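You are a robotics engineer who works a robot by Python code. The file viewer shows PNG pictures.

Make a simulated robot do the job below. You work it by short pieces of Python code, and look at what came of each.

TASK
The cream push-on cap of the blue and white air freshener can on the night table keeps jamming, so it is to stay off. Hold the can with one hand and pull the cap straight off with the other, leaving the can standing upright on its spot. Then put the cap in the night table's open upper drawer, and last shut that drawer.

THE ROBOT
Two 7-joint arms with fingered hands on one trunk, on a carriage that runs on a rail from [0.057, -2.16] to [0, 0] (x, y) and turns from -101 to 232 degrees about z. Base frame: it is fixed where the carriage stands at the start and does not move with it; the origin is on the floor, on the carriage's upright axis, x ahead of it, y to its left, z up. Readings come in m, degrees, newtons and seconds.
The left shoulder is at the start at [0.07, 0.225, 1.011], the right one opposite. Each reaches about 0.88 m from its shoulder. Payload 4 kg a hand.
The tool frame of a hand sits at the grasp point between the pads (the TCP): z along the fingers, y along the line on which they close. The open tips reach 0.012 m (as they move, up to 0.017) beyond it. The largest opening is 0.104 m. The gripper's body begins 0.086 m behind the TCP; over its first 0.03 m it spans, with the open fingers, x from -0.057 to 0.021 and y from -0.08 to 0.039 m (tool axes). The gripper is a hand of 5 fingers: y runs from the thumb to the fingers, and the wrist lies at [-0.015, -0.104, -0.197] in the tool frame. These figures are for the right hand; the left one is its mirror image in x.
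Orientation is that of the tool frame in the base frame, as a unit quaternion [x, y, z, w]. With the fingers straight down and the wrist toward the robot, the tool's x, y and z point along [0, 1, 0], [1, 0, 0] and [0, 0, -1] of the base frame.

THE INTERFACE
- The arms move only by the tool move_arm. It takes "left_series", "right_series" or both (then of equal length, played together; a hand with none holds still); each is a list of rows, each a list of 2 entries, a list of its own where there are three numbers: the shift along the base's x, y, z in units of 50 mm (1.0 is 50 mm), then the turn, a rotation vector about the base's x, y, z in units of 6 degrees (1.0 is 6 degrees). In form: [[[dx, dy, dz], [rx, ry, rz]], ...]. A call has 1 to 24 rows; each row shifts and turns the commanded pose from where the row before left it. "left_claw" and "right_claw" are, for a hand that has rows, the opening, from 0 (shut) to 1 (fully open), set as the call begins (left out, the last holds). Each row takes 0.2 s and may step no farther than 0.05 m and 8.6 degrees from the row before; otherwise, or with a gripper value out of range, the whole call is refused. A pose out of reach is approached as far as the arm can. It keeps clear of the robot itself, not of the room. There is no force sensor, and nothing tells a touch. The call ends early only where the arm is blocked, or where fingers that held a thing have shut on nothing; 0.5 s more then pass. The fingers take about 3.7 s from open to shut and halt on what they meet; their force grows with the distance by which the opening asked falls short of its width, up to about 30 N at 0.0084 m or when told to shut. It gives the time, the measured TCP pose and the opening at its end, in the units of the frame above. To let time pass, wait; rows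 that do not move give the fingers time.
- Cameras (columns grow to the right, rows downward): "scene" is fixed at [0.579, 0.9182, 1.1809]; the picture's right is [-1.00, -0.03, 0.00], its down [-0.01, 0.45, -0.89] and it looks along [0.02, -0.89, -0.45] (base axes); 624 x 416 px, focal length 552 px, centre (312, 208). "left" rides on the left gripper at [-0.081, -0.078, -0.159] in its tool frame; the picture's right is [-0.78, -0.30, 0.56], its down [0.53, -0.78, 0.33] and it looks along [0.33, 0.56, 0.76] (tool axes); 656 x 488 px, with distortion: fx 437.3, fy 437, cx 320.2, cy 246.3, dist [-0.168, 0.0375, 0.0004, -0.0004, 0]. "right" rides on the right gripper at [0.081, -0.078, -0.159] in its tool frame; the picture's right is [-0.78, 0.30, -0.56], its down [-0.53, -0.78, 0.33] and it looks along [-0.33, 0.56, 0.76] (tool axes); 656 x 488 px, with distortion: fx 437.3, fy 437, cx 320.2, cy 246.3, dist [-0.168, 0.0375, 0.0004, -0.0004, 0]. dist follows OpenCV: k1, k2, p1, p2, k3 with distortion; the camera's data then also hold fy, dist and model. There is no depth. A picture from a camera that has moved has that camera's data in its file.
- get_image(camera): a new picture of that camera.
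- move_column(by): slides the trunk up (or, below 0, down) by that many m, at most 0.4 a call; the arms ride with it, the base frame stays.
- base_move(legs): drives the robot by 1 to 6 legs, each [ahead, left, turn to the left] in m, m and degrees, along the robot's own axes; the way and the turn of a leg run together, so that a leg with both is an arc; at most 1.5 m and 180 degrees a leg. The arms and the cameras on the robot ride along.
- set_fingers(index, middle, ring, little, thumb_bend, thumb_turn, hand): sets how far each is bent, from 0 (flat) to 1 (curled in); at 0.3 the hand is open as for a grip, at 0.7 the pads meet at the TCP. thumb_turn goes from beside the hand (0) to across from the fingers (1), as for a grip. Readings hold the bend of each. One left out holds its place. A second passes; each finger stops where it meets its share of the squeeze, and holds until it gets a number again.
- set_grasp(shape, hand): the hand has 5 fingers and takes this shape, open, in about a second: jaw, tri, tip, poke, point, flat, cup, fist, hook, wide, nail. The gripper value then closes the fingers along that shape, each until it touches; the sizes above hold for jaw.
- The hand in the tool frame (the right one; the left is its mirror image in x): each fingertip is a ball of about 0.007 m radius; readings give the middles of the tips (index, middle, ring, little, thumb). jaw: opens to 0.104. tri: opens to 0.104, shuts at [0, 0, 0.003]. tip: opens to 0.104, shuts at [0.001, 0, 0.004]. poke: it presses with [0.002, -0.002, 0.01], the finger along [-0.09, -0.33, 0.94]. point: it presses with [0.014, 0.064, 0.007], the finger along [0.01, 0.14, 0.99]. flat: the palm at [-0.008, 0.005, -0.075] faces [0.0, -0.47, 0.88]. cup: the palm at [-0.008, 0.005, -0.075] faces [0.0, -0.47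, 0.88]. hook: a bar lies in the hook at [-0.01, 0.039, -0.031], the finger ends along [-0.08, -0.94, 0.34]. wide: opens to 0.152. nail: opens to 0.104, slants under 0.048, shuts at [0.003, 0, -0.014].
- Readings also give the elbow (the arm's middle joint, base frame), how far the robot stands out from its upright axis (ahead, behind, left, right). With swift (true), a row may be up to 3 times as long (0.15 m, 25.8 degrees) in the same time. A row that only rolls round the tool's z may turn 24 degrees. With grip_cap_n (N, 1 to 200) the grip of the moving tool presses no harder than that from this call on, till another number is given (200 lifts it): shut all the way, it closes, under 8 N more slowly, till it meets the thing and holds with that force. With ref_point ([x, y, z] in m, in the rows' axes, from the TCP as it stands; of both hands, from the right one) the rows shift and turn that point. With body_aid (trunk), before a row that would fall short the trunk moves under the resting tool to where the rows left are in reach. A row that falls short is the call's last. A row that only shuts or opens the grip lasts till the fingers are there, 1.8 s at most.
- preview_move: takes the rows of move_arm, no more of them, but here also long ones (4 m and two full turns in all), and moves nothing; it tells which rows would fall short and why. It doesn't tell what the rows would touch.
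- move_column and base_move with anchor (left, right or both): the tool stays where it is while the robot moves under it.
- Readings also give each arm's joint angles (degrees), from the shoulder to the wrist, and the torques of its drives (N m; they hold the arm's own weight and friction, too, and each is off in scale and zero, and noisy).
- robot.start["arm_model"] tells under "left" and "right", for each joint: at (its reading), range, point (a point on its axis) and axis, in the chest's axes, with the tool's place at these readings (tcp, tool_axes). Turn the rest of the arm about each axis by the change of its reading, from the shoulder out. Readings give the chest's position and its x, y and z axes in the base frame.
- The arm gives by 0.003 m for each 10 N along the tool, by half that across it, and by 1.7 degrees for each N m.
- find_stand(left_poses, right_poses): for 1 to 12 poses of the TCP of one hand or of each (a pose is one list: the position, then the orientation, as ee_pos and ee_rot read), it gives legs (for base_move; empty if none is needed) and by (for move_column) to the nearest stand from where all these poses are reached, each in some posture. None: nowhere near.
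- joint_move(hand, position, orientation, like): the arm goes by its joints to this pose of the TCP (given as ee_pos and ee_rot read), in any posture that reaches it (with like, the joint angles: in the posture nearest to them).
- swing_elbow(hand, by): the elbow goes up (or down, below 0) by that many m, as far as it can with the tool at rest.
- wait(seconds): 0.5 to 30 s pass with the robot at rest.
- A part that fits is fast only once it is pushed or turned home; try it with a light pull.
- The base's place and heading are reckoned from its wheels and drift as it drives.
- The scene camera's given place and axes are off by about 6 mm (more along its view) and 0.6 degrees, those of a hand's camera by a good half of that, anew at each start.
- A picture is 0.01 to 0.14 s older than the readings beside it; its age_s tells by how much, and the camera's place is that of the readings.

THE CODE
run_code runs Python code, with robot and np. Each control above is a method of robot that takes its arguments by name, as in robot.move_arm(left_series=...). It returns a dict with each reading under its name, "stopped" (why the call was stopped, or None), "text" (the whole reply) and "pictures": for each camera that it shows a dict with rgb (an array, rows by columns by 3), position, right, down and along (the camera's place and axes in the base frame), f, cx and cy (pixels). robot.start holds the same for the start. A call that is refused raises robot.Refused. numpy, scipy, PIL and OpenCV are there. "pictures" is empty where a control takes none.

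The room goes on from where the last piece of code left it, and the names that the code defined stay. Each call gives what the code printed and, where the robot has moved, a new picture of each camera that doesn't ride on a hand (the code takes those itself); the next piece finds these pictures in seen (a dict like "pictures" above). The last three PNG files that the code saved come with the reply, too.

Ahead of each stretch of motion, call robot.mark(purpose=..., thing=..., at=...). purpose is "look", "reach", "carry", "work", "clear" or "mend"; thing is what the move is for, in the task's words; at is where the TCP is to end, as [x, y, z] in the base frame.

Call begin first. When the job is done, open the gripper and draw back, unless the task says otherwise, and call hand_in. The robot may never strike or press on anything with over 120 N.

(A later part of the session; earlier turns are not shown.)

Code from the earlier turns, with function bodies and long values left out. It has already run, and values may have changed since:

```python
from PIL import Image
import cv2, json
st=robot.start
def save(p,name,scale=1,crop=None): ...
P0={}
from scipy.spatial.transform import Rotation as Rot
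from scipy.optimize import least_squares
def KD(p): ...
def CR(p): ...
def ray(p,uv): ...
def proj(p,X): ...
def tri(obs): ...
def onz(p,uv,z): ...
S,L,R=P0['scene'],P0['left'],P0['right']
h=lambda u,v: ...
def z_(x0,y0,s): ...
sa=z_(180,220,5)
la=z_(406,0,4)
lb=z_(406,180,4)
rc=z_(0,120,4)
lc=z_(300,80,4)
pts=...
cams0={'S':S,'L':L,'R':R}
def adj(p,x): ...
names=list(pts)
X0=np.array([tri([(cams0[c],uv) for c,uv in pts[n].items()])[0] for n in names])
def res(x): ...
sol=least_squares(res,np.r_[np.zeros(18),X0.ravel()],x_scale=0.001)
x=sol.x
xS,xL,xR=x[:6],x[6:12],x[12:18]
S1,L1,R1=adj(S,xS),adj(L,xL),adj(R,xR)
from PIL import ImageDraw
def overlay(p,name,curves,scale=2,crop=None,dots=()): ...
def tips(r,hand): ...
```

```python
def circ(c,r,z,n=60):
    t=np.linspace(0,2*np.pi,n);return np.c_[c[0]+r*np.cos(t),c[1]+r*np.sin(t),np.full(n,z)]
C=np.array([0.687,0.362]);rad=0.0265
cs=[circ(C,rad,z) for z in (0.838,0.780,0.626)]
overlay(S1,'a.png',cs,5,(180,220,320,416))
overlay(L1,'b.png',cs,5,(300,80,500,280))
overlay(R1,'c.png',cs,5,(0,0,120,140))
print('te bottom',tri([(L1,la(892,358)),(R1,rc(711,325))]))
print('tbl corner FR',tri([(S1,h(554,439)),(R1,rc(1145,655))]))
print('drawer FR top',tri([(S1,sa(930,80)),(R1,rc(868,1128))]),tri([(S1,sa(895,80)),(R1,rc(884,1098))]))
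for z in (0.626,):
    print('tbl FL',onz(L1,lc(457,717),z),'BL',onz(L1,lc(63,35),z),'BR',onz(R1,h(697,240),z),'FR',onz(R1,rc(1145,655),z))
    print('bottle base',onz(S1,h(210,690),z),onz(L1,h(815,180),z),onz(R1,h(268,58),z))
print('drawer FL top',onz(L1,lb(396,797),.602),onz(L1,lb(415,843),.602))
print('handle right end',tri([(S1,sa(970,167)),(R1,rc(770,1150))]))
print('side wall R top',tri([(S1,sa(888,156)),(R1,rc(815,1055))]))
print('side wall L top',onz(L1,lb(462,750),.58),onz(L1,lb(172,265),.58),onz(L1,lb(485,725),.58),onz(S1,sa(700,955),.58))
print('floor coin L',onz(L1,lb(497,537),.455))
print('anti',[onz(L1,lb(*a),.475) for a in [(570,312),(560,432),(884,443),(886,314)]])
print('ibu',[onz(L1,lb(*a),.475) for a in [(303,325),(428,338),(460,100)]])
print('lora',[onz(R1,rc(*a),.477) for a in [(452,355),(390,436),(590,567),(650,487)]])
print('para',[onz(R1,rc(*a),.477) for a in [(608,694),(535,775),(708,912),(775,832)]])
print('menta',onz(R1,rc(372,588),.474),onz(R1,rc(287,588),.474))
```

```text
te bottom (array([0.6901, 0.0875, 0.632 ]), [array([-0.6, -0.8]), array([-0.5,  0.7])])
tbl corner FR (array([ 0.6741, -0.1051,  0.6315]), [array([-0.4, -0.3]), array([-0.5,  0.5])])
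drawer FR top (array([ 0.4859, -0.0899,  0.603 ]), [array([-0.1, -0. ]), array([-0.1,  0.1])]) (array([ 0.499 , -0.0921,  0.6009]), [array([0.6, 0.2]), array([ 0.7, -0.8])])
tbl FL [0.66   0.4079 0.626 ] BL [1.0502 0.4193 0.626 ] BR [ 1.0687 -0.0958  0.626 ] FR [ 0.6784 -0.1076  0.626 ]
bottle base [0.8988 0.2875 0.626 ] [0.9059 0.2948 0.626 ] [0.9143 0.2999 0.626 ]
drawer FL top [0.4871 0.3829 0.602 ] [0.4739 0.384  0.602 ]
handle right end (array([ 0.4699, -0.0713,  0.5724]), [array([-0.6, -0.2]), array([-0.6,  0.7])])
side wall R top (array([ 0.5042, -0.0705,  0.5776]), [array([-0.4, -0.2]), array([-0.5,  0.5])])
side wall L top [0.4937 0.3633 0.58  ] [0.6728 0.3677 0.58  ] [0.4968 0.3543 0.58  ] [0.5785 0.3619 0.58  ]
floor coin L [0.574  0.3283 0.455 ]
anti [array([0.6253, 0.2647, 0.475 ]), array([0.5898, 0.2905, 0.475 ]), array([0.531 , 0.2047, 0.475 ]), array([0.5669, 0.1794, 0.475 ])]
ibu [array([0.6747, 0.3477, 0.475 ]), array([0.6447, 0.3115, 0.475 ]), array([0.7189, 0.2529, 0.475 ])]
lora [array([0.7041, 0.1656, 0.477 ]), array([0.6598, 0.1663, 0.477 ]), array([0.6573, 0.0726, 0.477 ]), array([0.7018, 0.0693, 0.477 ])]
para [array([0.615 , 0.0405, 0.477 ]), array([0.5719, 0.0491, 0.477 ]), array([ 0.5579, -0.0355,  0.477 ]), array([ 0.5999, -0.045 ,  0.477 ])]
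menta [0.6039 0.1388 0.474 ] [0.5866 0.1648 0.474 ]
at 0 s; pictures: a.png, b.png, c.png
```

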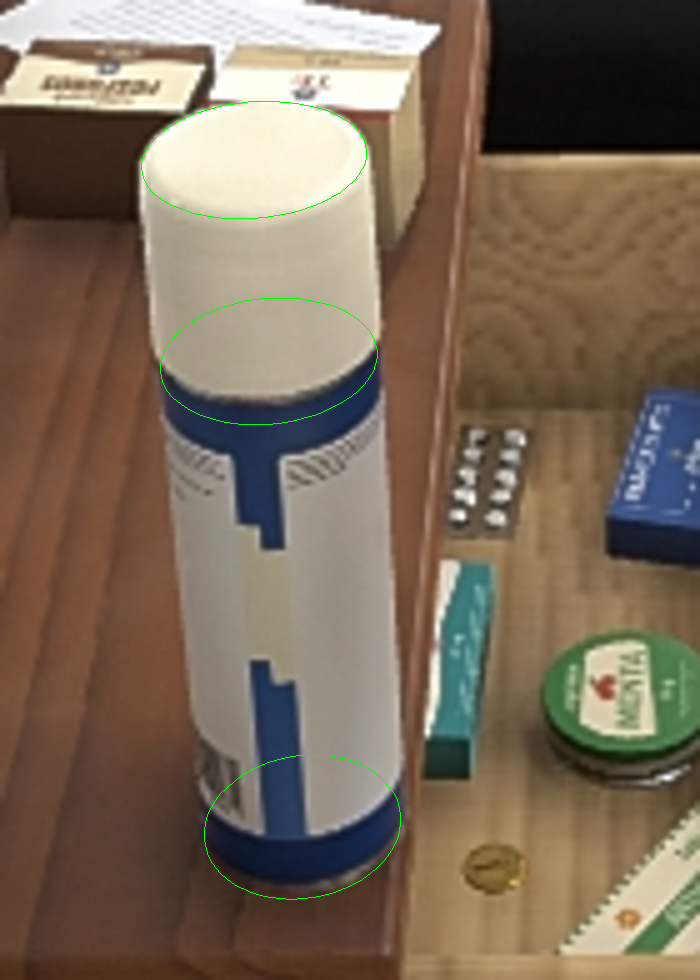

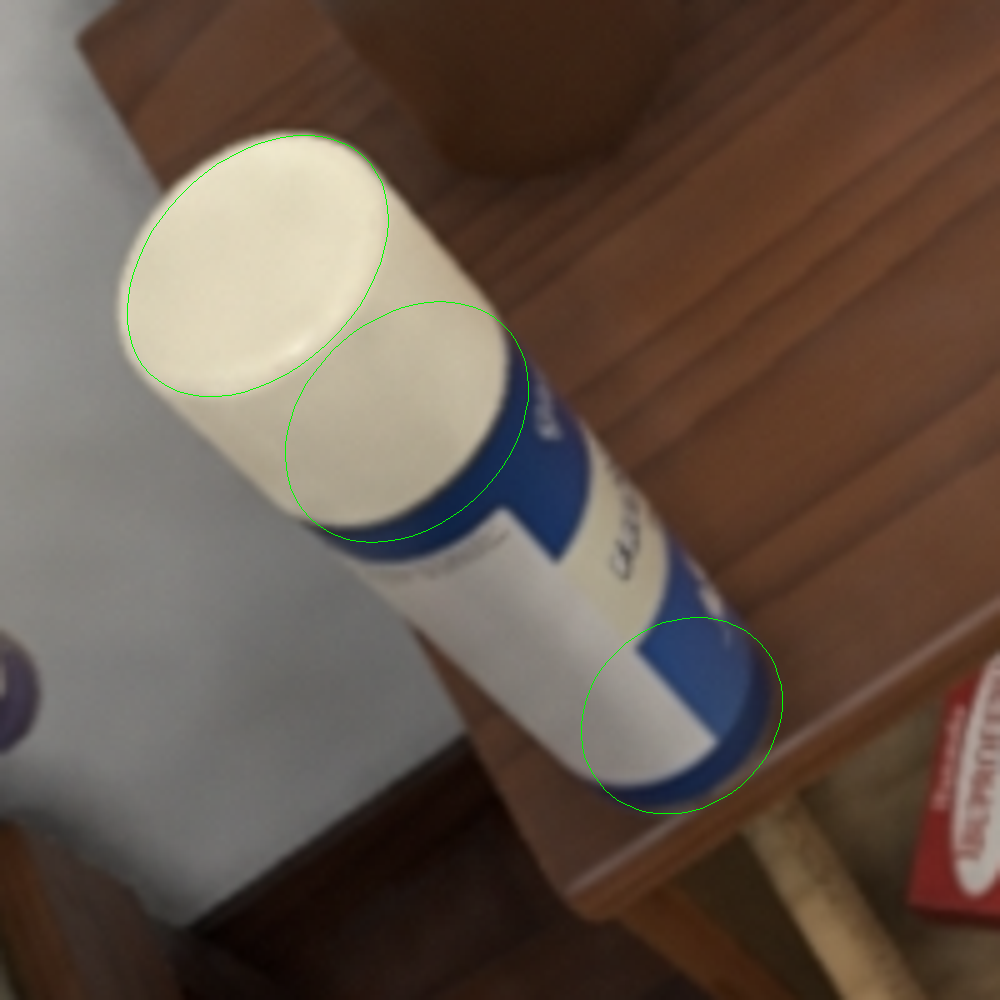

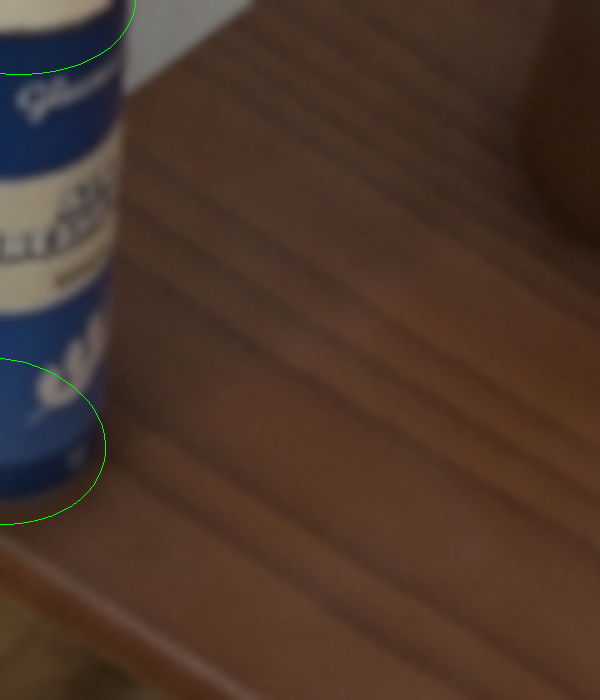

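```python
AM=st['arm_model']
def fk(hand,q):
    m=AM[hand];T=np.eye(4);P=[]
    for i in range(7):
        p=np.array(m['point'][i]);a=np.array(m['axis'][i]);a=a/np.linalg.norm(a)
        P.append(T[:3,:3]@p+T[:3,3])
        M=Rot.from_rotvec(a*np.radians(q[i]-m['at'][i])).as_matrix()
        Ti=np.eye(4);Ti[:3,:3]=M;Ti[:3,3]=p-M@p;T=T@Ti
    return T[:3,:3]@m['tcp']+T[:3,3],T[:3,:3]@np.array(m['tool_axes']).T,np.array(P)
def ik(hand,pos,M,th,zc,q0):
    B=Rot.from_euler('z',th,degrees=True).as_matrix()
    p=B.T@(np.array(pos)-[0,0,zc]);Mc=B.T@M
    rg=np.array(AM[hand]['range'])
    q0=np.clip(q0,rg[:,0]+.1,rg[:,1]-.1)
    def f(q):
        a,b,_=fk(hand,q)
        return np.r_[(a-p)*1000,Rot.from_matrix(b@Mc.T).as_rotvec()*200,(q-q0)*0.01, 0.1*np.maximum(0,12-np.minimum(q-rg[:,0],rg[:,1]-q))]
    s=least_squares(f,q0,bounds=(rg[:,0],rg[:,1]))
    _,_,P=fk(hand,s.x)
    return s.x,np.linalg.norm(s.fun[:6]),P@B.T+[0,0,zc]
def Mdown(yaw): return Rot.from_euler('z',yaw,degrees=True).as_matrix()@np.array([[0,1,0],[1,0,0],[0,0,-1.]]).T
def MsideR(a):
    a=np.radians(a);return np.array([[0,0,1],[np.sin(a),-np.cos(a),0],[np.cos(a),np.sin(a),0]]).T
C=np.array([0.6865,0.363])
for th,dz in [(15,.1),(20,.05),(20,.1),(24,0)]:
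    print('==',th,dz)
    zc=1.011-dz
    for a in (60,75):
        q,e,P=ik('right',[*C,.715],MsideR(a),th,zc,np.array([60,0,-40,50,0,0,0.]));print('R',a,q.round(0),round(e,2),P[3],P[5])
    for pos,y in [([*C,.91],0),([*C,.82],0),([.63,.205,.49],0)]:
        q,e,P=ik('left',pos,Mdown(y),th,zc,np.array(AM['left']['at']));print('L',pos[2],q.round(0),round(e,2),P[3],P[5])
pose=lambda p,M:[float(v) for v in list(p)+list(Rot.from_matrix(M).as_quat())]
r=robot.find_stand(left_poses=[pose([*C,.91],Mdown(0)),pose([*C,.82],Mdown(0)),pose([.63,.205,.49],Mdown(0))],right_poses=[pose([*C,.715],MsideR(72))])
print(r['text'])
```

```text
== 15 0.1
R 60 [ 49. -15. -52.  50. 122.  40.  -3.] 0.01 [ 0.3427 -0.0364  0.705 ] [0.4974 0.2444 0.6999]
R 75 [ 42. -17. -28.  53. -48. -12. 145.] 0.05 [ 0.3178 -0.036   0.6818] [0.5346 0.1995 0.7   ]
L 0.91 [ 91.  14. -39.  47.  47. -88.   4.] 0.01 [0.3133 0.3877 0.9326] [0.5821 0.3781 1.1073]
L 0.82 [ 79.  17. -40.  57.  46. -84.   8.] 0.01 [0.3008 0.4058 0.8657] [0.5821 0.3781 1.0173]
L 0.49 [ 44.  11. -50.  70.  21. -61.  29.] 0.0 [0.2309 0.3461 0.6771] [0.5256 0.2201 0.6873]
== 20 0.05
R 60 [ 41. -14. -39.  49. 105.  35.   1.] 0.01 [ 0.3231 -0.0236  0.723 ] [0.4974 0.2444 0.6999]
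R 75 [ 38. -11. -28.  53. 106.  11.  -7.] 0.03 [ 0.3232 -0.0413  0.7119] [0.5346 0.1995 0.6999]
L 0.91 [ 87.   8. -40.  44.  46. -83.   3.] 0.01 [0.2965 0.3815 0.9614] [0.5821 0.3781 1.1073]
L 0.82 [ 77.  10. -42.  51.  44. -77.   5.] 0.01 [0.2842 0.3935 0.8995] [0.5821 0.3781 1.0173]
L 0.49 [ 44.   2. -52.  56.  20. -52.  25.] 0.0 [0.2218 0.3155 0.7258] [0.5256 0.2201 0.6873]
== 20 0.1
R 60 [ 41. -13. -38.  58. 117.  37. -13.] 0.01 [ 0.3286 -0.027   0.675 ] [0.4974 0.2444 0.6999]
R 75 [ 37. -17. -17.  61. -29. -11. 115.] 0.04 [ 0.3024 -0.0183  0.6622] [0.5346 0.1995 0.6999]
L 0.91 [ 95.   5. -40.  35.  47. -84.   0.] 0.01 [0.3005 0.3657 0.9542] [0.5821 0.3781 1.1073]
L 0.82 [ 83.   9. -41.  48.  46. -80.   5.] 0.01 [0.2915 0.3888 0.882 ] [0.5821 0.3781 1.0173]
L 0.49 [ 47.   4. -53.  64.  22. -59.  27.] 0.0 [0.2251 0.3322 0.6856] [0.5256 0.2201 0.6873]
== 24 0
R 60 [ 37. -13. -30.  45.  87.  32.  13.] 0.01 [ 0.3121 -0.0105  0.7585] [0.4974 0.2444 0.6999]
R 75 [ 34. -12. -17.  48.  52.   9.  38.] 0.01 [ 0.3095 -0.0235  0.7489] [0.5346 0.1995 0.6999]
L 0.91 [ 84.   2. -42.  40.  45. -77.   2.] 0.01 [0.283  0.3726 0.9916] [0.5821 0.3781 1.1073]
L 0.82 [ 75.   4. -43.  44.  43. -70.   3.] 0.01 [0.2718 0.378  0.936 ] [0.5821 0.3781 1.0173]
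L 0.49 [ 46.  -8. -53.  35.  20. -39.  20.] 0.01 [0.2262 0.2762 0.7878] [0.5256 0.2201 0.6873]
legs: [[0.0, 0.0, 15.0]]
by: -0.1
at 0 s; pictures: scene
```

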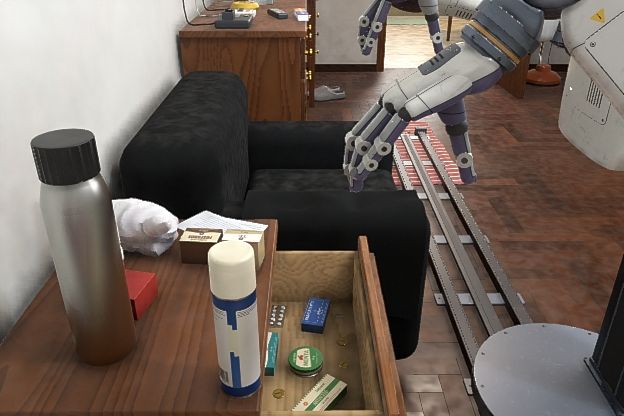

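```python
def show(r,hands=('left','right')):
    print('t',r['time'],'stopped',r['stopped'],'base',r['robot x, y, heading'],'chest',r['chest position'])
    for hd in hands:
        print(hd,r[hd+'_ee_pos'],r[hd+'_ee_rot'],'gap',r[hd+'_finger_gap'],'bend',r[hd+'_bend'])
        print('   q',r[hd+'_joint angles'],'tau',r[hd+'_joint torques'],'elbow',r[hd+'_elbow'])
robot.mark(purpose='reach',thing='air freshener can',at=[0.6865,0.363,0.715])
r=robot.base_move(legs=[[0,0,20]],anchor='left');show(r)
if not r['stopped']:
    r=robot.move_column(by=-0.06);show(r)
cur=r
# hand-camera corrections kept in the camera's own frame
def local(p,x): M=CR(p); return np.r_[M.T@x[:3],M.T@x[3:]]
loc={'left':local(L,xL),'right':local(R,xR),'scene':local(S,xS)}
def pic(c):
    global cur
    cur=robot.get_image(camera=c);p=cur['pictures'][c];M=CR(p)
    return adj(p,np.r_[M@loc[c][:3],M@loc[c][3:]])
L2,R2=pic('left'),pic('right')
XP={n:x[18+3*i:21+3*i] for i,n in enumerate(names)}
cancurves=lambda C:[circ(C,.0272,z) for z in (0.838,0.787,0.633)]
overlay(L2,'a.png',cancurves(C),2,dots=list(XP.values()))
overlay(R2,'b.png',cancurves(C),2,dots=list(XP.values()))
```

```text
t 3.3 stopped None base [-0.0026, 0.0006, 19.9] chest [-0.0006, -0.0001, 1.0109]
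left [0.4847, 0.3943, 0.95] [0.707, 0.707, -0.001, -0.002] gap 0.1036 bend [0.3, 0.3, 0.3, 0.3, 0.3, 0.97]
   q [68.7, 36.3, -33.2, 101.1, 58.7, -101.6, 21.4] tau [17.65, 1.71, 5.39, 1.9, -0.24, 0.84, -0.12] elbow [0.1712, 0.5073, 0.9232]
right [0.4193, 0.1696, 1.0064] [0.573, 0.82, 0.0, 0.0] gap 0.1035 bend [0.3, 0.3, 0.3, 0.3, 0.3, 0.97]
   q [100.1, 14.3, -64.5, 111.5, 70.4, -115.2, 86.9] tau [13.99, 0.16, 6.61, -2.12, -0.91, -0.04, -0.05] elbow [0.47, -0.1376, 1.0799]
t 4.7 stopped None base [-0.0026, 0.0006, 19.9] chest [-0.0002, -0.0, 0.9499]
left [0.4848, 0.3938, 0.8902] [0.707, 0.707, -0.001, -0.002] gap 0.1038 bend [0.3, 0.3, 0.3, 0.3, 0.3, 0.97]
   q [68.9, 36.3, -33.2, 101.0, 58.8, -101.6, 21.4] tau [16.45, 2.54, 5.18, 2.42, -0.36, 0.83, 0.03] elbow [0.1729, 0.5102, 0.8646]
right [0.4173, 0.168, 0.9471] [0.573, 0.82, 0.0, 0.0] gap 0.1035 bend [0.3, 0.3, 0.3, 0.3, 0.3, 0.97]
   q [100.3, 14.2, -64.4, 111.4, 70.5, -115.2, 86.9] tau [13.95, 0.43, 6.1, -2.08, -1.02, 0.03, 0.0] elbow [0.4755, -0.1351, 1.0188]
at 5 s; pictures: scene, a.png, b.png
```

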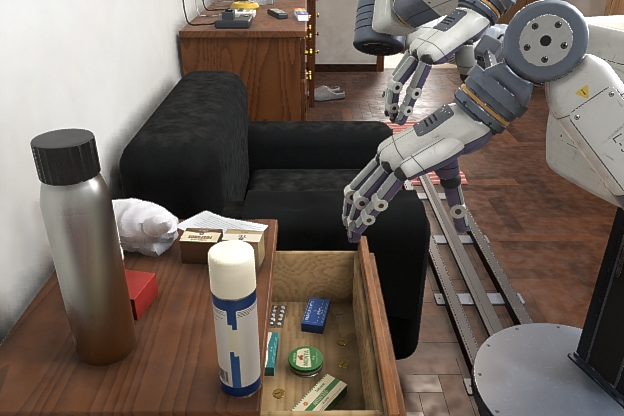

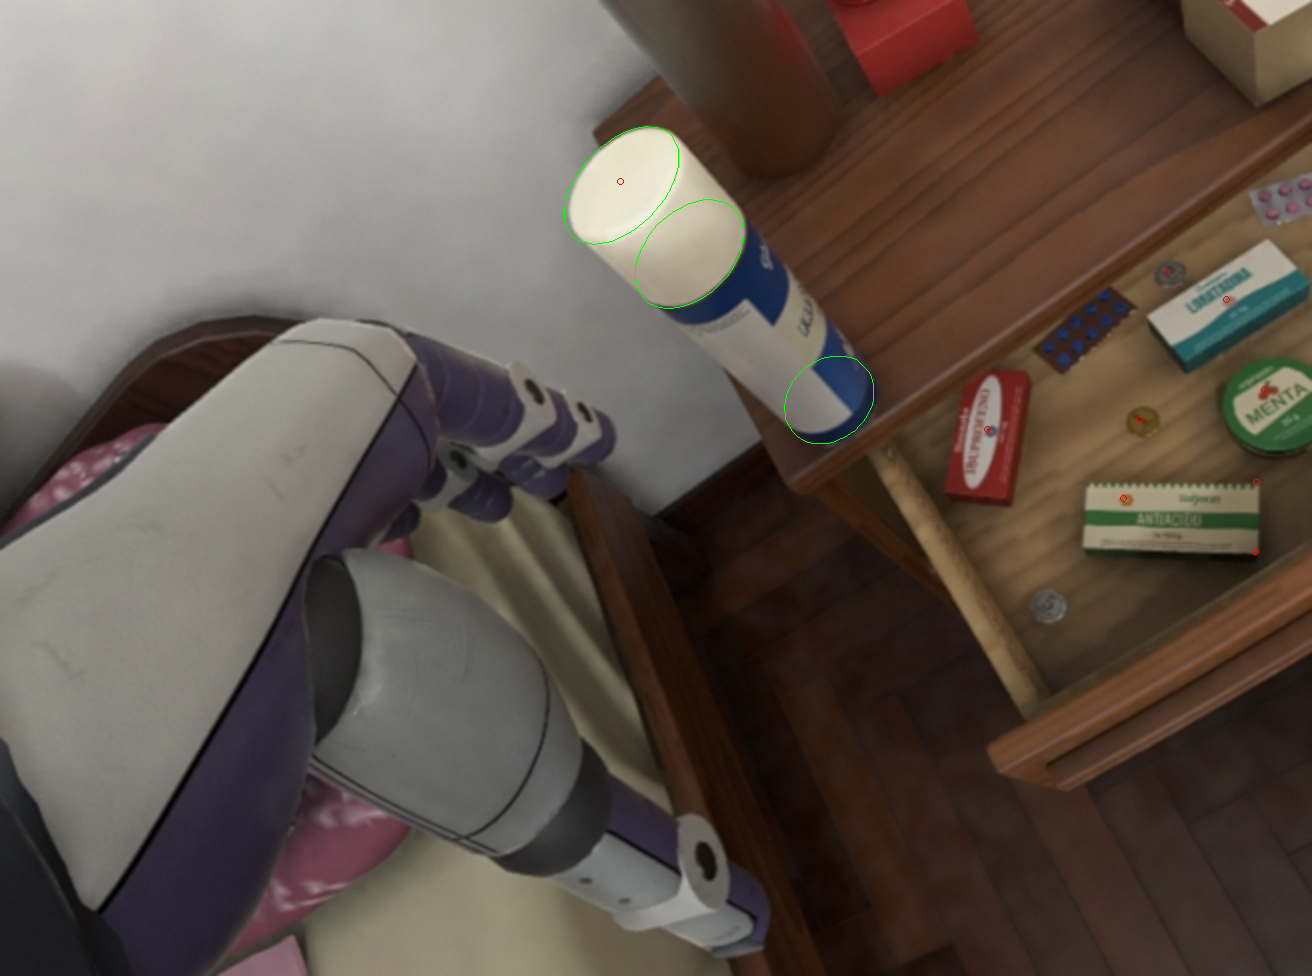

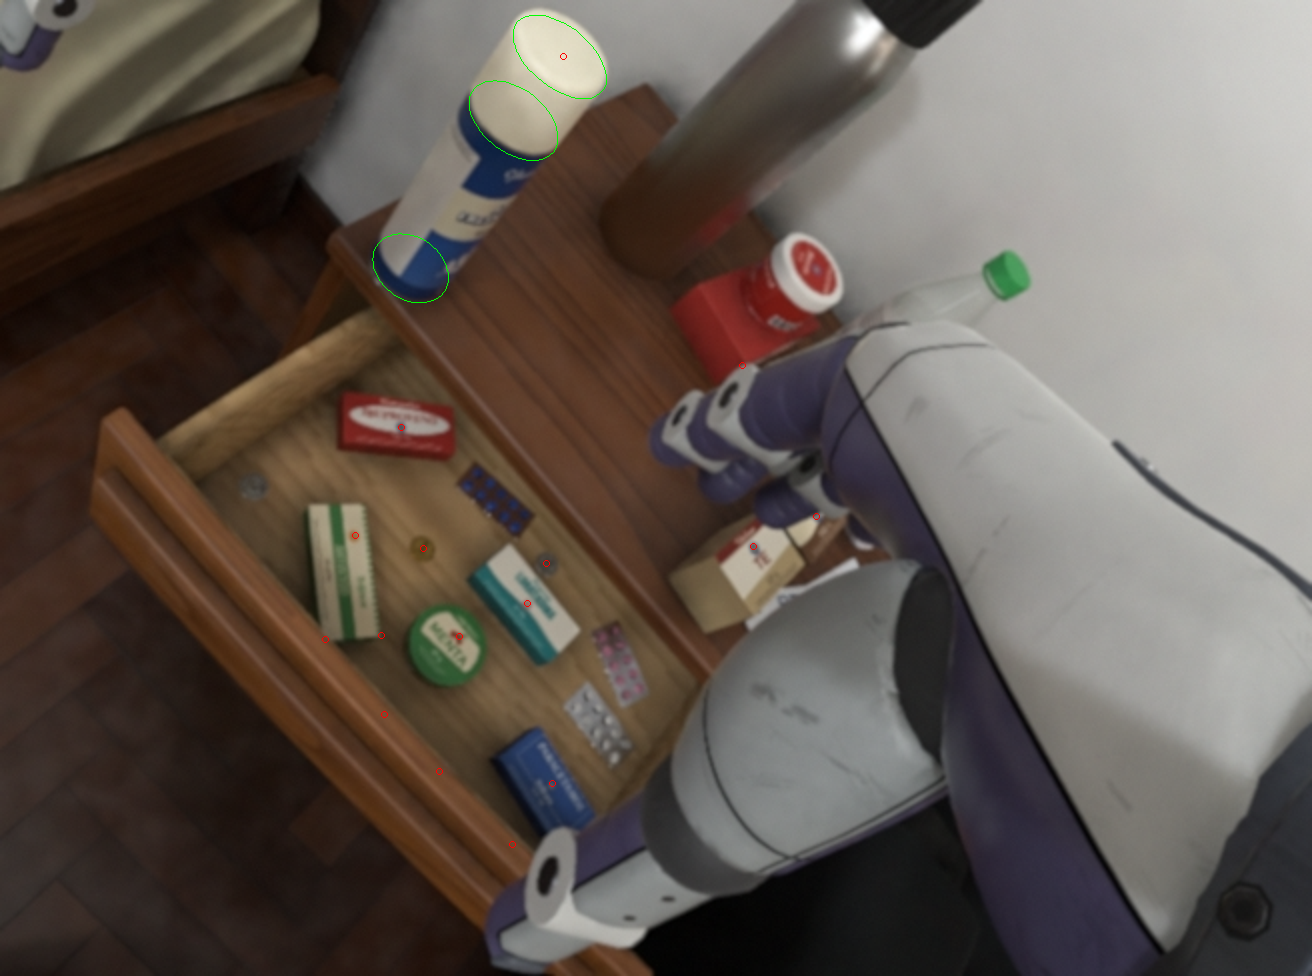

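```python
def world(hand,q,r=None):
    r=r or cur
    B=np.array(r['chest axes']).T;o=np.array(r['chest position'])
    a,b,P=fk(hand,q);return B@a+o,B@b,P@B.T+o
def now(hand): return np.array(cur[hand+'_ee_pos']),Rot.from_quat(cur[hand+'_ee_rot']).as_matrix()
def rows_from(poses):
    out=[]
    for (p0,M0),(p1,M1) in zip(poses[:-1],poses[1:]):
        out.append([[float(v) for v in (np.array(p1)-p0)/0.05],[float(v) for v in np.degrees(Rot.from_matrix(M1@M0.T).as_rotvec())/6]])
    return out
def ease(n,k=0.6):
    t=np.linspace(0,1,n+1);return (1-k)*t+k*(3*t**2-2*t**3)
def bez(P,t):
    P=[np.array(p,float) for p in P]
    while len(P)>1:P=[(1-t)*a+t*b for a,b in zip(P[:-1],P[1:])]
    return P[0]
def path(P,M0,M1,n,k=0.6,rend=1.0):
    ts=np.linspace(0,1,300);Q=np.array([bez(P,t) for t in ts]);s=np.r_[0,np.cumsum(np.linalg.norm(np.diff(Q,axis=0),axis=1))];s=s/max(s[-1],1e-9)
    rv=Rot.from_matrix(M1@M0.T).as_rotvec()
    return [(bez(P,np.interp(u,s,ts)),Rot.from_rotvec(rv*min(1,u/rend)).as_matrix()@M0) for u in ease(n,k)]
q0=np.array(cur['right_joint angles']);print(world('right',q0)[0],cur['right_ee_pos'])
MR=MsideR(62)
pre=np.r_[C,.718]-0.085*MR[:,2]
q1,e,P=ik('right',pre,MR,19.9,.95,np.array([40,-5,-45,60,105,35,0.]));print(q1,e,P[3],P[5])
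q2,e,P=ik('right',np.r_[C,.718],MR,19.9,.95,q1);print(q2,e,P[3],P[5])
for t in np.linspace(0,1,11):
    a,b,P=world('right',q0+(q1-q0)*t);print(round(t,1),a,'z',b[:,2],'el',P[3],'wr',P[5])
p0,M0=now('right')
ps=path([p0,[.50,.14,.80],pre-0.08*MR[:,2],pre],M0,MR,22)
print(robot.preview_move(right_series=rows_from(ps+[(np.r_[C,.718],MR)]))['text'])
print('sofa',tri([(S1,h(832,382)),(R1,h(440,830))]))
print('bed rail',tri([(L2,h(578,470)),(R2,h(338,84))]))
```

```text
Traceback (most recent call last):
  File "code8", line 22, in <module>
    q0=np.array(cur['right_joint angles']);print(world('right',q0)[0],cur['right_ee_pos'])
                ~~~^^^^^^^^^^^^^^^^^^^^^^
KeyError: 'right_joint angles'
at 5 s; pictures: none, as the robot has not moved
```

```python
print(cur.keys())
cur=r
def pic(c):
    p=robot.get_image(camera=c)['pictures'][c];M=CR(p)
    return adj(p,np.r_[M@loc[c][:3],M@loc[c][3:]])
q0=np.array(cur['right_joint angles']);print(world('right',q0)[0],cur['right_ee_pos'])
MR=MsideR(62)
pre=np.r_[C,.718]-0.085*MR[:,2]
q1,e,P=ik('right',pre,MR,19.9,.95,np.array([40,-5,-45,60,105,35,0.]));print(q1,e,P[3],P[5])
q2,e,P=ik('right',np.r_[C,.718],MR,19.9,.95,q1);print(q2,e,P[3],P[5])
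for t in np.linspace(0,1,11):
    a,b,P=world('right',q0+(q1-q0)*t);print(round(t,1),a,'z',b[:,2],'el',P[3],'wr',P[5])
p0,M0=now('right')
ps=path([p0,[.50,.14,.80],pre-0.08*MR[:,2],pre],M0,MR,22)
print(robot.preview_move(right_series=rows_from(ps+[(np.r_[C,.718],MR)]))['text'])
print('bed rail',tri([(L2,h(578,470)),(R2,h(338,84))]))
```

```text
dict_keys(['stopped', 'text', 'taken', 'pictures'])
[0.4183 0.1689 0.946 ] [0.4173, 0.168, 0.9471]
[ 31.1061   1.9492 -45.4646  79.03   125.018   40.6258 -15.3553] 0.0030724669625047775 [ 0.318  -0.1213  0.6658] [0.4618 0.1628 0.7029]
[ 43.7148  -9.2133 -47.2031  52.6551 115.9771  37.1914  -0.7538] 0.003441383491524682 [ 0.3447 -0.0412  0.7184] [0.5017 0.2379 0.7029]
0.0 [0.4183 0.1689 0.946 ] z [ 0.0013  0.0008 -1.    ] el [ 0.4726 -0.1371  1.0183] wr [0.3251 0.1188 1.1431]
0.1 [0.3811 0.2197 0.9169] z [-0.2326  0.0591 -0.9708] el [ 0.4769 -0.1282  0.979 ] wr [0.3549 0.1321 1.121 ]
0.2 [0.3438 0.2645 0.9091] z [-0.4469  0.1373 -0.884 ] el [ 0.4766 -0.1209  0.9391] wr [0.3835 0.1442 1.0934]
0.3 [0.318  0.3032 0.9205] z [-0.6279  0.2433 -0.7393] el [ 0.4717 -0.1154  0.899 ] wr [0.4102 0.1548 1.0602]
0.4 [0.3137 0.3357 0.944 ] z [-0.7534  0.3779 -0.5382] el [ 0.4622 -0.1116  0.8595] wr [0.4338 0.1636 1.0215]
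0.5 [0.3365 0.3608 0.9684] z [-0.7924  0.5346 -0.294 ] el [ 0.4482 -0.1094  0.821 ] wr [0.4536 0.1704 0.9775]
0.6 [0.3866 0.3766 0.9801] z [-0.7152  0.6978 -0.0405] el [ 0.4298 -0.1088  0.7844] wr [0.4684 0.1748 0.9288]
0.7 [0.4574 0.3803 0.9664] z [-0.5098  0.8437  0.168 ] el [ 0.4073 -0.1097  0.75  ] wr [0.4774 0.1766 0.8761]
0.8 [0.5358 0.3686 0.9182] z [-0.1982  0.9424  0.2693] el [ 0.381  -0.112   0.7185] wr [0.4797 0.1756 0.8201]
0.9 [0.6046 0.3388 0.8334] z [0.1579 0.9635 0.2161] el [ 0.3512 -0.1156  0.6903] wr [0.4745 0.1715 0.762 ]
1.0 [0.6457 0.2899 0.7183] z [0.4669 0.8843 0.0004] el [ 0.3183 -0.1204  0.6659] wr [0.4612 0.1642 0.7031]
right hand would fall short: row 23 (row 23: the arm would meet the robot's body; short by 0.009 m and 0.0 degrees; the last pose is in reach with the trunk moved by -0.05 m; with body_aid the robot looks for a place from which the rows are in reach)
right fingertips at the last pose, as now bent (base frame): [[0.741, 0.339, 0.722], [0.742, 0.34, 0.705], [0.74, 0.336, 0.688], [0.729, 0.32, 0.673], [0.637, 0.393, 0.716]]
bed rail (array([0.9041, 0.625 , 0.4497]), [array([0., 0.]), array([-0.1,  0. ])])
at 5 s; pictures: scene
```

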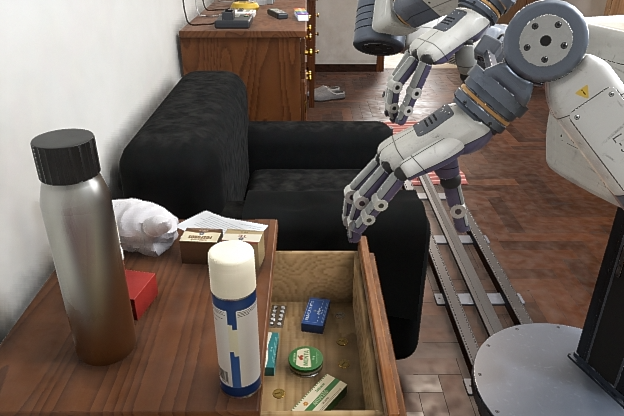

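```python
for a in (55,70,78,85,92):
    MR=MsideR(a);g=np.r_[C,.72]+0.003*MR[:,2];pre=g-0.075*MR[:,2]
    ps=path([p0,[.52,.13,.84],pre-0.09*MR[:,2]+[0,0,.01],pre],M0,MR,20,k=.3)
    rw=rows_from(ps+[(pre+(g-pre)*t,MR) for t in (.33,.66,1,1.2)])
    print(a,'maxrot',max(np.linalg.norm(x[1]) for x in rw)*6,robot.preview_move(right_series=rw)['text'])
    q=q0.copy()
    for p,M in ps[1:]: q,e,P=ik('right',p,M,19.9,.95,q)
    print('   pre',q.round(),P[3])
    for t in (.5,1): q,e,P=ik('right',pre+(g-pre)*t,MR,19.9,.95,q)
    print('   g',q.round(),P[3],P[5])
```

```text
55 maxrot 5.877833692034562 right hand would fall short: row 22, 23, 24 (row 22: the arm would meet the robot's body; short by 0.005 m and 0.0 degrees; another posture of the arm reaches the last pose; with body_aid the robot looks for a place from which the rows are in reach)
right fingertips at the last pose, as now bent (base frame): [[0.748, 0.348, 0.724], [0.749, 0.348, 0.707], [0.747, 0.345, 0.69], [0.734, 0.33, 0.675], [0.651, 0.414, 0.718]]
   pre [ 26. -11. -34.  74. -70. -39. 162.] [ 0.2671 -0.0596  0.6601]
   g [ 37. -23. -21.  50. -87. -32. 172.] [0.286  0.0126 0.7149] [0.489  0.2607 0.7116]
70 maxrot 5.556057627442868 right hand would fall short: row 24 (row 24: the arm would meet the robot's body; short by 0.009 m and 0.0 degrees; another posture of the arm reaches the last pose; with body_aid the robot looks for a place from which the rows are in reach)
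right fingertips at the last pose, as now bent (base frame): [[0.75, 0.364, 0.724], [0.751, 0.364, 0.707], [0.75, 0.36, 0.69], [0.741, 0.343, 0.675], [0.639, 0.403, 0.718]]
   pre [ 33.   3. -42.  76. -49. -28. 160.] [ 0.3288 -0.1257  0.6718]
   g [ 37. -16. -23.  54. -73. -15. 164.] [ 0.306  -0.0209  0.7022] [0.5219 0.2162 0.705 ]
78 maxrot 5.420146088466373 every row is in reach
right fingertips at the last pose, as now bent (base frame): [[0.749, 0.372, 0.724], [0.75, 0.373, 0.707], [0.749, 0.369, 0.69], [0.743, 0.351, 0.675], [0.634, 0.396, 0.718]]
   pre [ 35.   6. -40.  74. -38. -17. 153.] [ 0.3438 -0.1396  0.6796]
   g [ 40. -11. -28.  54. -55.  -9. 155.] [ 0.33   -0.044   0.7047] [0.5439 0.1947 0.7049]
85 maxrot 5.323776573468579 every row is in reach
right fingertips at the last pose, as now bent (base frame): [[0.748, 0.38, 0.724], [0.749, 0.381, 0.707], [0.748, 0.377, 0.69], [0.745, 0.358, 0.675], [0.631, 0.389, 0.718]]
   pre [ 37.   7. -39.  70.  -9.  -8. 126.] [ 0.3566 -0.1443  0.6888]
   g [ 43.  -6. -32.  52. -15.  -2. 122.] [ 0.3516 -0.0601  0.7135] [0.5655 0.1786 0.7049]
92 maxrot 5.249752619584713 every row is in reach
right fingertips at the last pose, as now bent (base frame): [[0.745, 0.387, 0.724], [0.746, 0.388, 0.707], [0.746, 0.384, 0.69], [0.744, 0.365, 0.675], [0.628, 0.382, 0.718]]
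   pre [ 45.  13. -51.  64.  23.   1. 108.] [ 0.3963 -0.1633  0.7243]
   g [ 50.   1. -50.  48.  21.   4. 105.] [ 0.392  -0.085   0.7423] [0.5889 0.1652 0.7049]
at 5 s; pictures: scene
```

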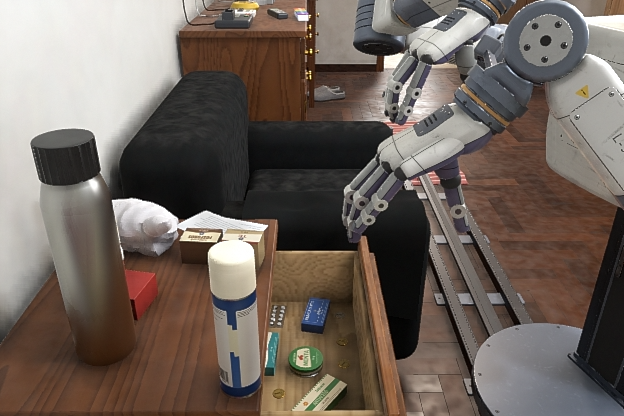

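```python
MR=MsideR(80);MR=Rot.from_rotvec(-MR[:,1]*np.radians(5)).as_matrix()@MR;print(MR[:,2])
assert MR[2,2]<0
gR=np.r_[C,.733]+0.002*MR[:,2];preR=gR-0.07*MR[:,2]
p0,M0=now('right')
psR=path([p0,[.52,.14,.85],preR-0.09*MR[:,2]+[0,0,.01],preR],M0,MR,20,k=.5)
ML=Mdown(0)
gL=np.r_[C,.819]-0.0015*ML[:,0]
pl,Ml=now('left')
preL=gL+[0,0,.065]
psL=path([pl,(pl+preL)/2+[0.03,0,.02],preL],Ml,ML,20,k=.9)
pv=robot.preview_move(right_series=rows_from(psR+[(gR,MR),(gR+.01*MR[:,2],MR)]),left_series=rows_from(psL+[(gL,ML),(gL+[0,0,.09],ML)]));print(pv['text'])
if 'every row is in reach' in pv['text']:
    robot.mark(purpose='reach',thing='air freshener can and its cap',at=[float(v) for v in gR])
    cur=robot.set_grasp(shape='tri',hand='left')
    cur=robot.move_arm(right_series=rows_from(psR),left_series=rows_from(psL),right_claw=1,left_claw=0.85);show(cur)
    print(cur['left_fingertips'],cur['right_fingertips'])
    L3,R3,S3=pic('left'),pic('right'),pic('scene')
    overlay(L3,'a.png',cancurves(C),2,dots=list(XP.values()))
    overlay(R3,'b.png',cancurves(C),2)
    overlay(S3,'c.png',cancurves(C),3,(150,60,500,416),dots=list(tips(cur,'left'))+list(tips(cur,'right')))
```

```text
[ 0.173   0.9811 -0.0872]
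every row is in reach
left fingertips at the last pose, as now bent (base frame): [[0.745, 0.356, 0.906], [0.746, 0.373, 0.905], [0.747, 0.39, 0.909], [0.744, 0.405, 0.928], [0.628, 0.362, 0.907]]
right fingertips at the last pose, as now bent (base frame): [[0.748, 0.369, 0.736], [0.748, 0.368, 0.719], [0.747, 0.363, 0.702], [0.742, 0.343, 0.689], [0.632, 0.388, 0.73]]
t 10.1 stopped None base [-0.0026, 0.0006, 19.9] chest [0.0002, 0.0003, 0.9497]
left [0.6856, 0.3628, 0.8831] [0.707, 0.708, 0.001, 0.0] gap 0.0892 bend [0.36, 0.36, 0.95, 0.96, 0.36, 0.98]
   q [86.0, 8.8, -43.0, 45.8, 47.9, -81.1, 4.6] tau [23.17, 0.6, 4.06, 5.0, -0.08, 0.7, 0.05] elbow [0.2948, 0.3886, 0.9407]
right [0.6743, 0.2955, 0.7353] [0.567, 0.474, 0.515, -0.435] gap 0.1035 bend [0.3, 0.3, 0.3, 0.3, 0.3, 0.97]
   q [40.4, 10.6, -46.2, 76.7, -18.6, -22.7, 139.8] tau [15.69, -2.43, 4.82, 5.77, -0.52, 0.56, -0.17] elbow [0.3747, -0.1566, 0.7047]
[[-0.0086, 0.0506, 0.0035], [0.0086, 0.0509, 0.0036], [0.0254, -0.0068, -0.0555], [0.0362, -0.0072, -0.0618], [0.0003, -0.0521, 0.0028]] [[0.0058, 0.0577, 0.0028], [-0.0105, 0.0582, 0.0045], [-0.028, 0.0585, -0.0008], [-0.0432, 0.0571, -0.0189], [-0.0001, -0.0588, 0.0026]]
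at 10 s; pictures: scene, a.png, b.png, c.png
```

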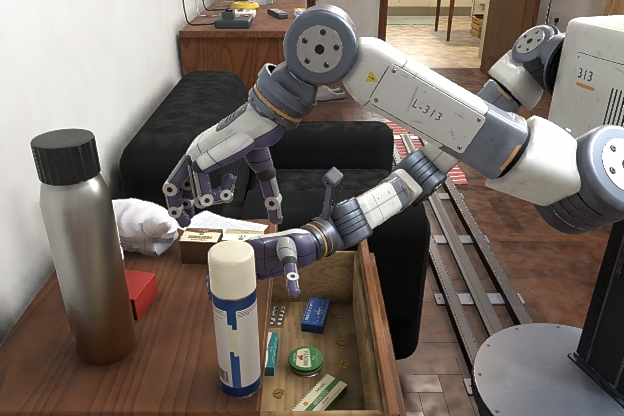

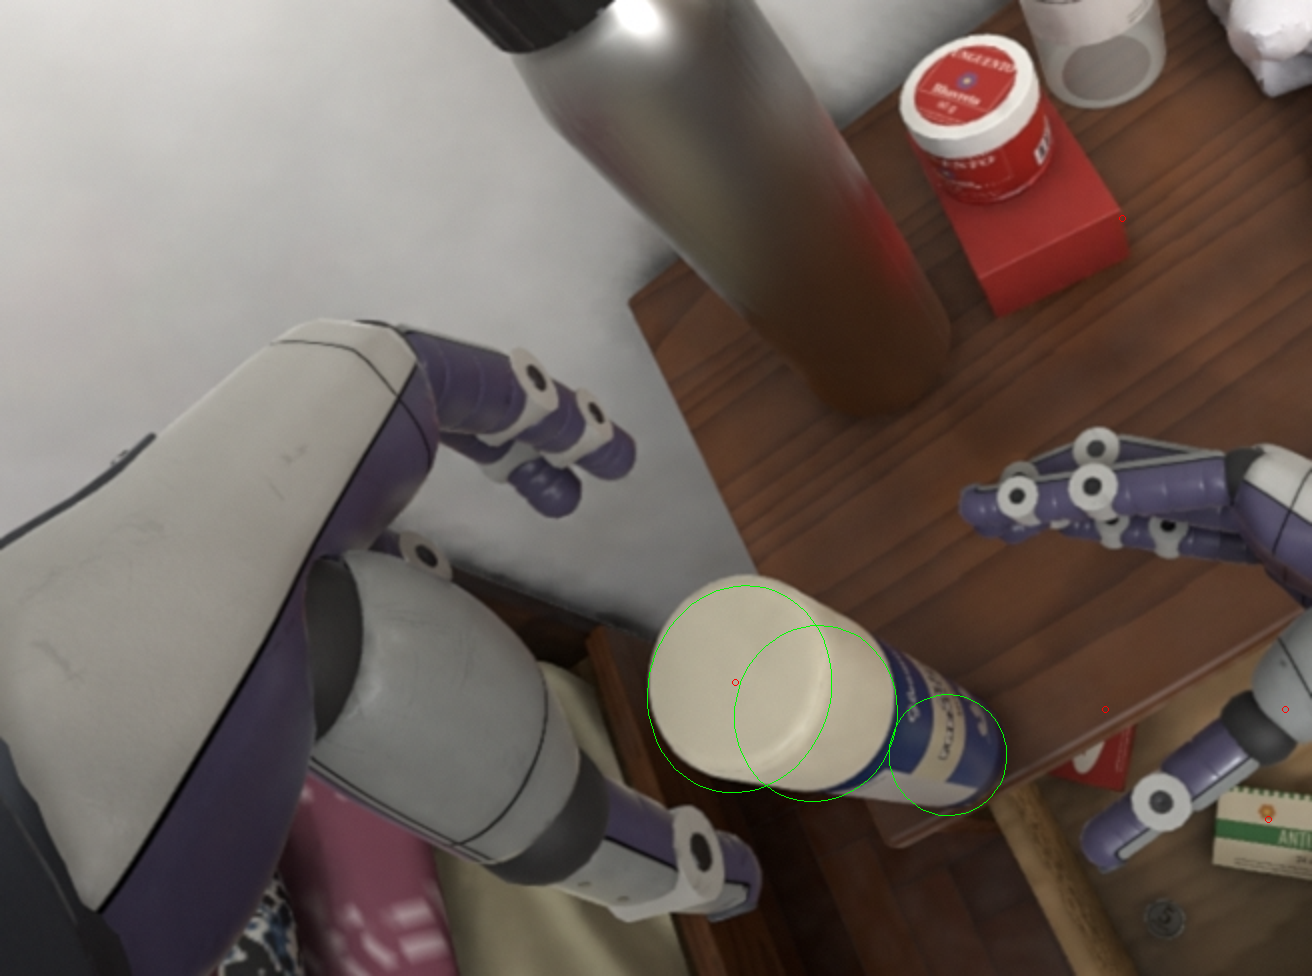

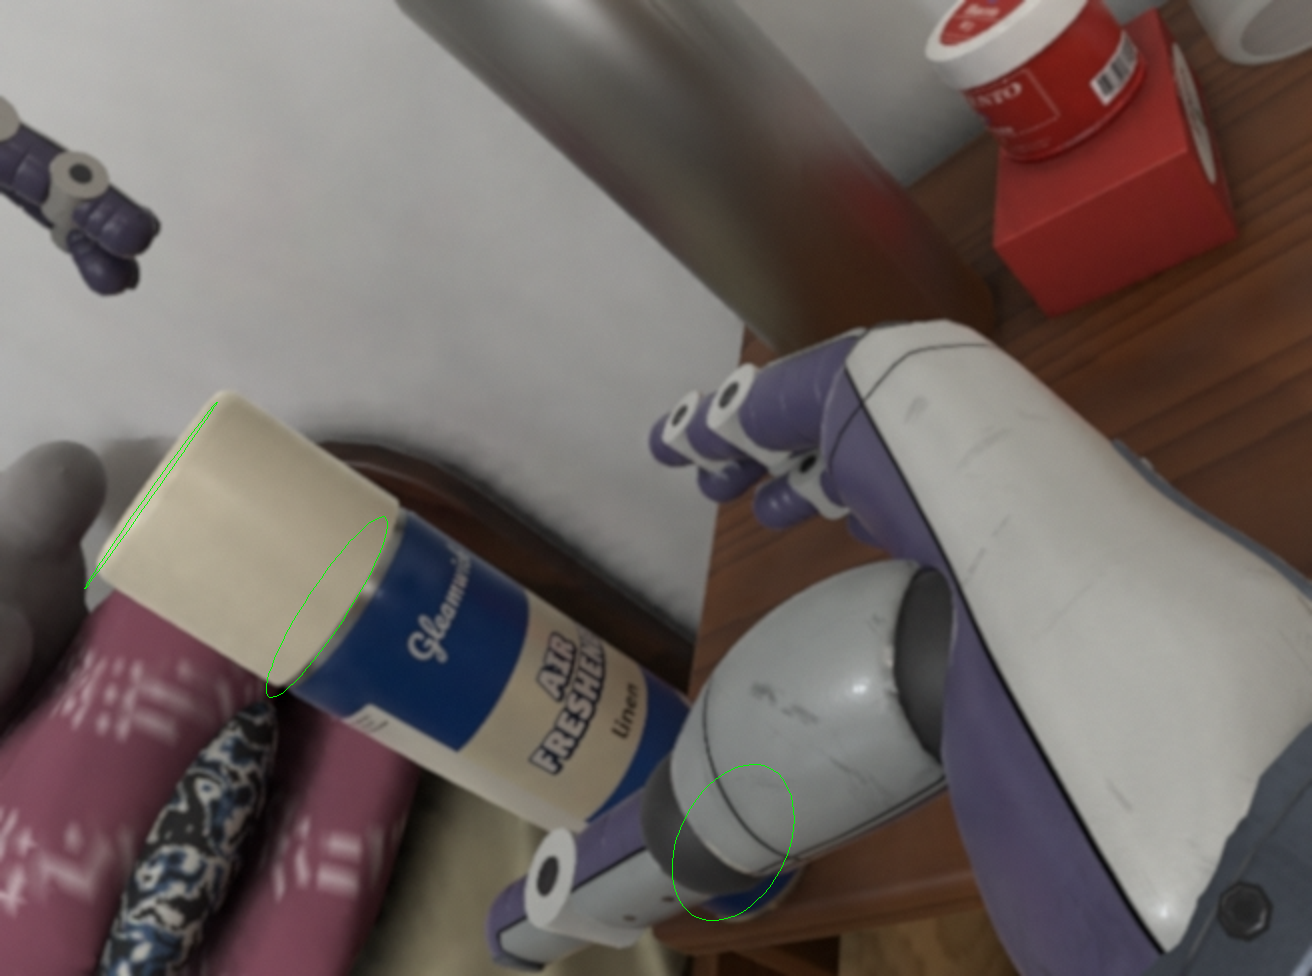

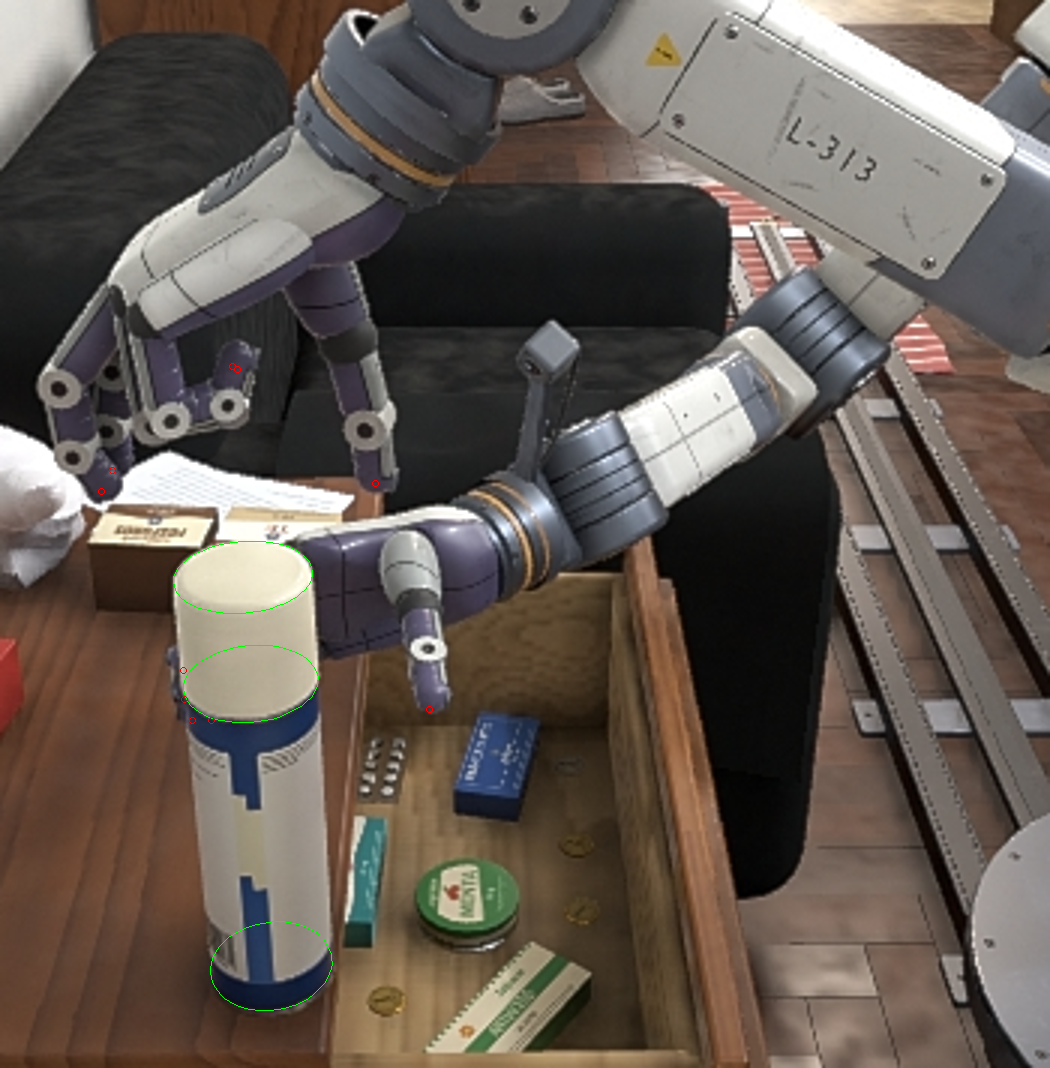

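```python
def sil(p,uv,c):
    o,d=ray(p,uv);n=np.array([-d[1],d[0]]);n/=np.linalg.norm(n);return abs((np.array(c)-o[:2])@n)
obs=[(R3,h(250,401)),(R3,h(390,494)),(R3,h(115,590)),(R3,h(268,683)),(L3,h(800,590)),(L3,h(860,626)),(L3,h(740,781)),(L3,h(800,790))]
s=least_squares(lambda v:[sil(p,uv,v[:2])-v[2] for p,uv in obs]+[0.1*(v[1]-.362)],[*C,.027]);print(s.x,s.fun)
print(tri([(L3,h(738,676)),(R3,h(160,478))]))
print(onz(L3,h(738,676),.838))
C2=np.array([0.6892,0.3612])
overlay(L3,'a.png',cancurves(C2),4,(300,260,530,430))
overlay(R3,'b.png',cancurves(C2),3,(20,170,420,480))
print(gR,preR,Rot.from_matrix(now('right')[1]@MR.T).as_rotvec(degrees=True),world('right',cur['right_joint angles'])[0])
```

```text
[0.6922 0.3641 0.0285] [-0.0003  0.0006  0.0001  0.0006 -0.0001 -0.0002 -0.0004 -0.0003  0.0002]
(array([0.6891, 0.3605, 0.8384]), [array([ 0.1, -1.5]), array([-0.7,  1.4])])
[0.6885 0.361  0.838 ]
[0.6868 0.365  0.7328] [0.6747 0.2963 0.7389] [-0.2049  0.3308  0.0553] [0.6751 0.2962 0.7361]
at 10 s; pictures: a.png, b.png
```

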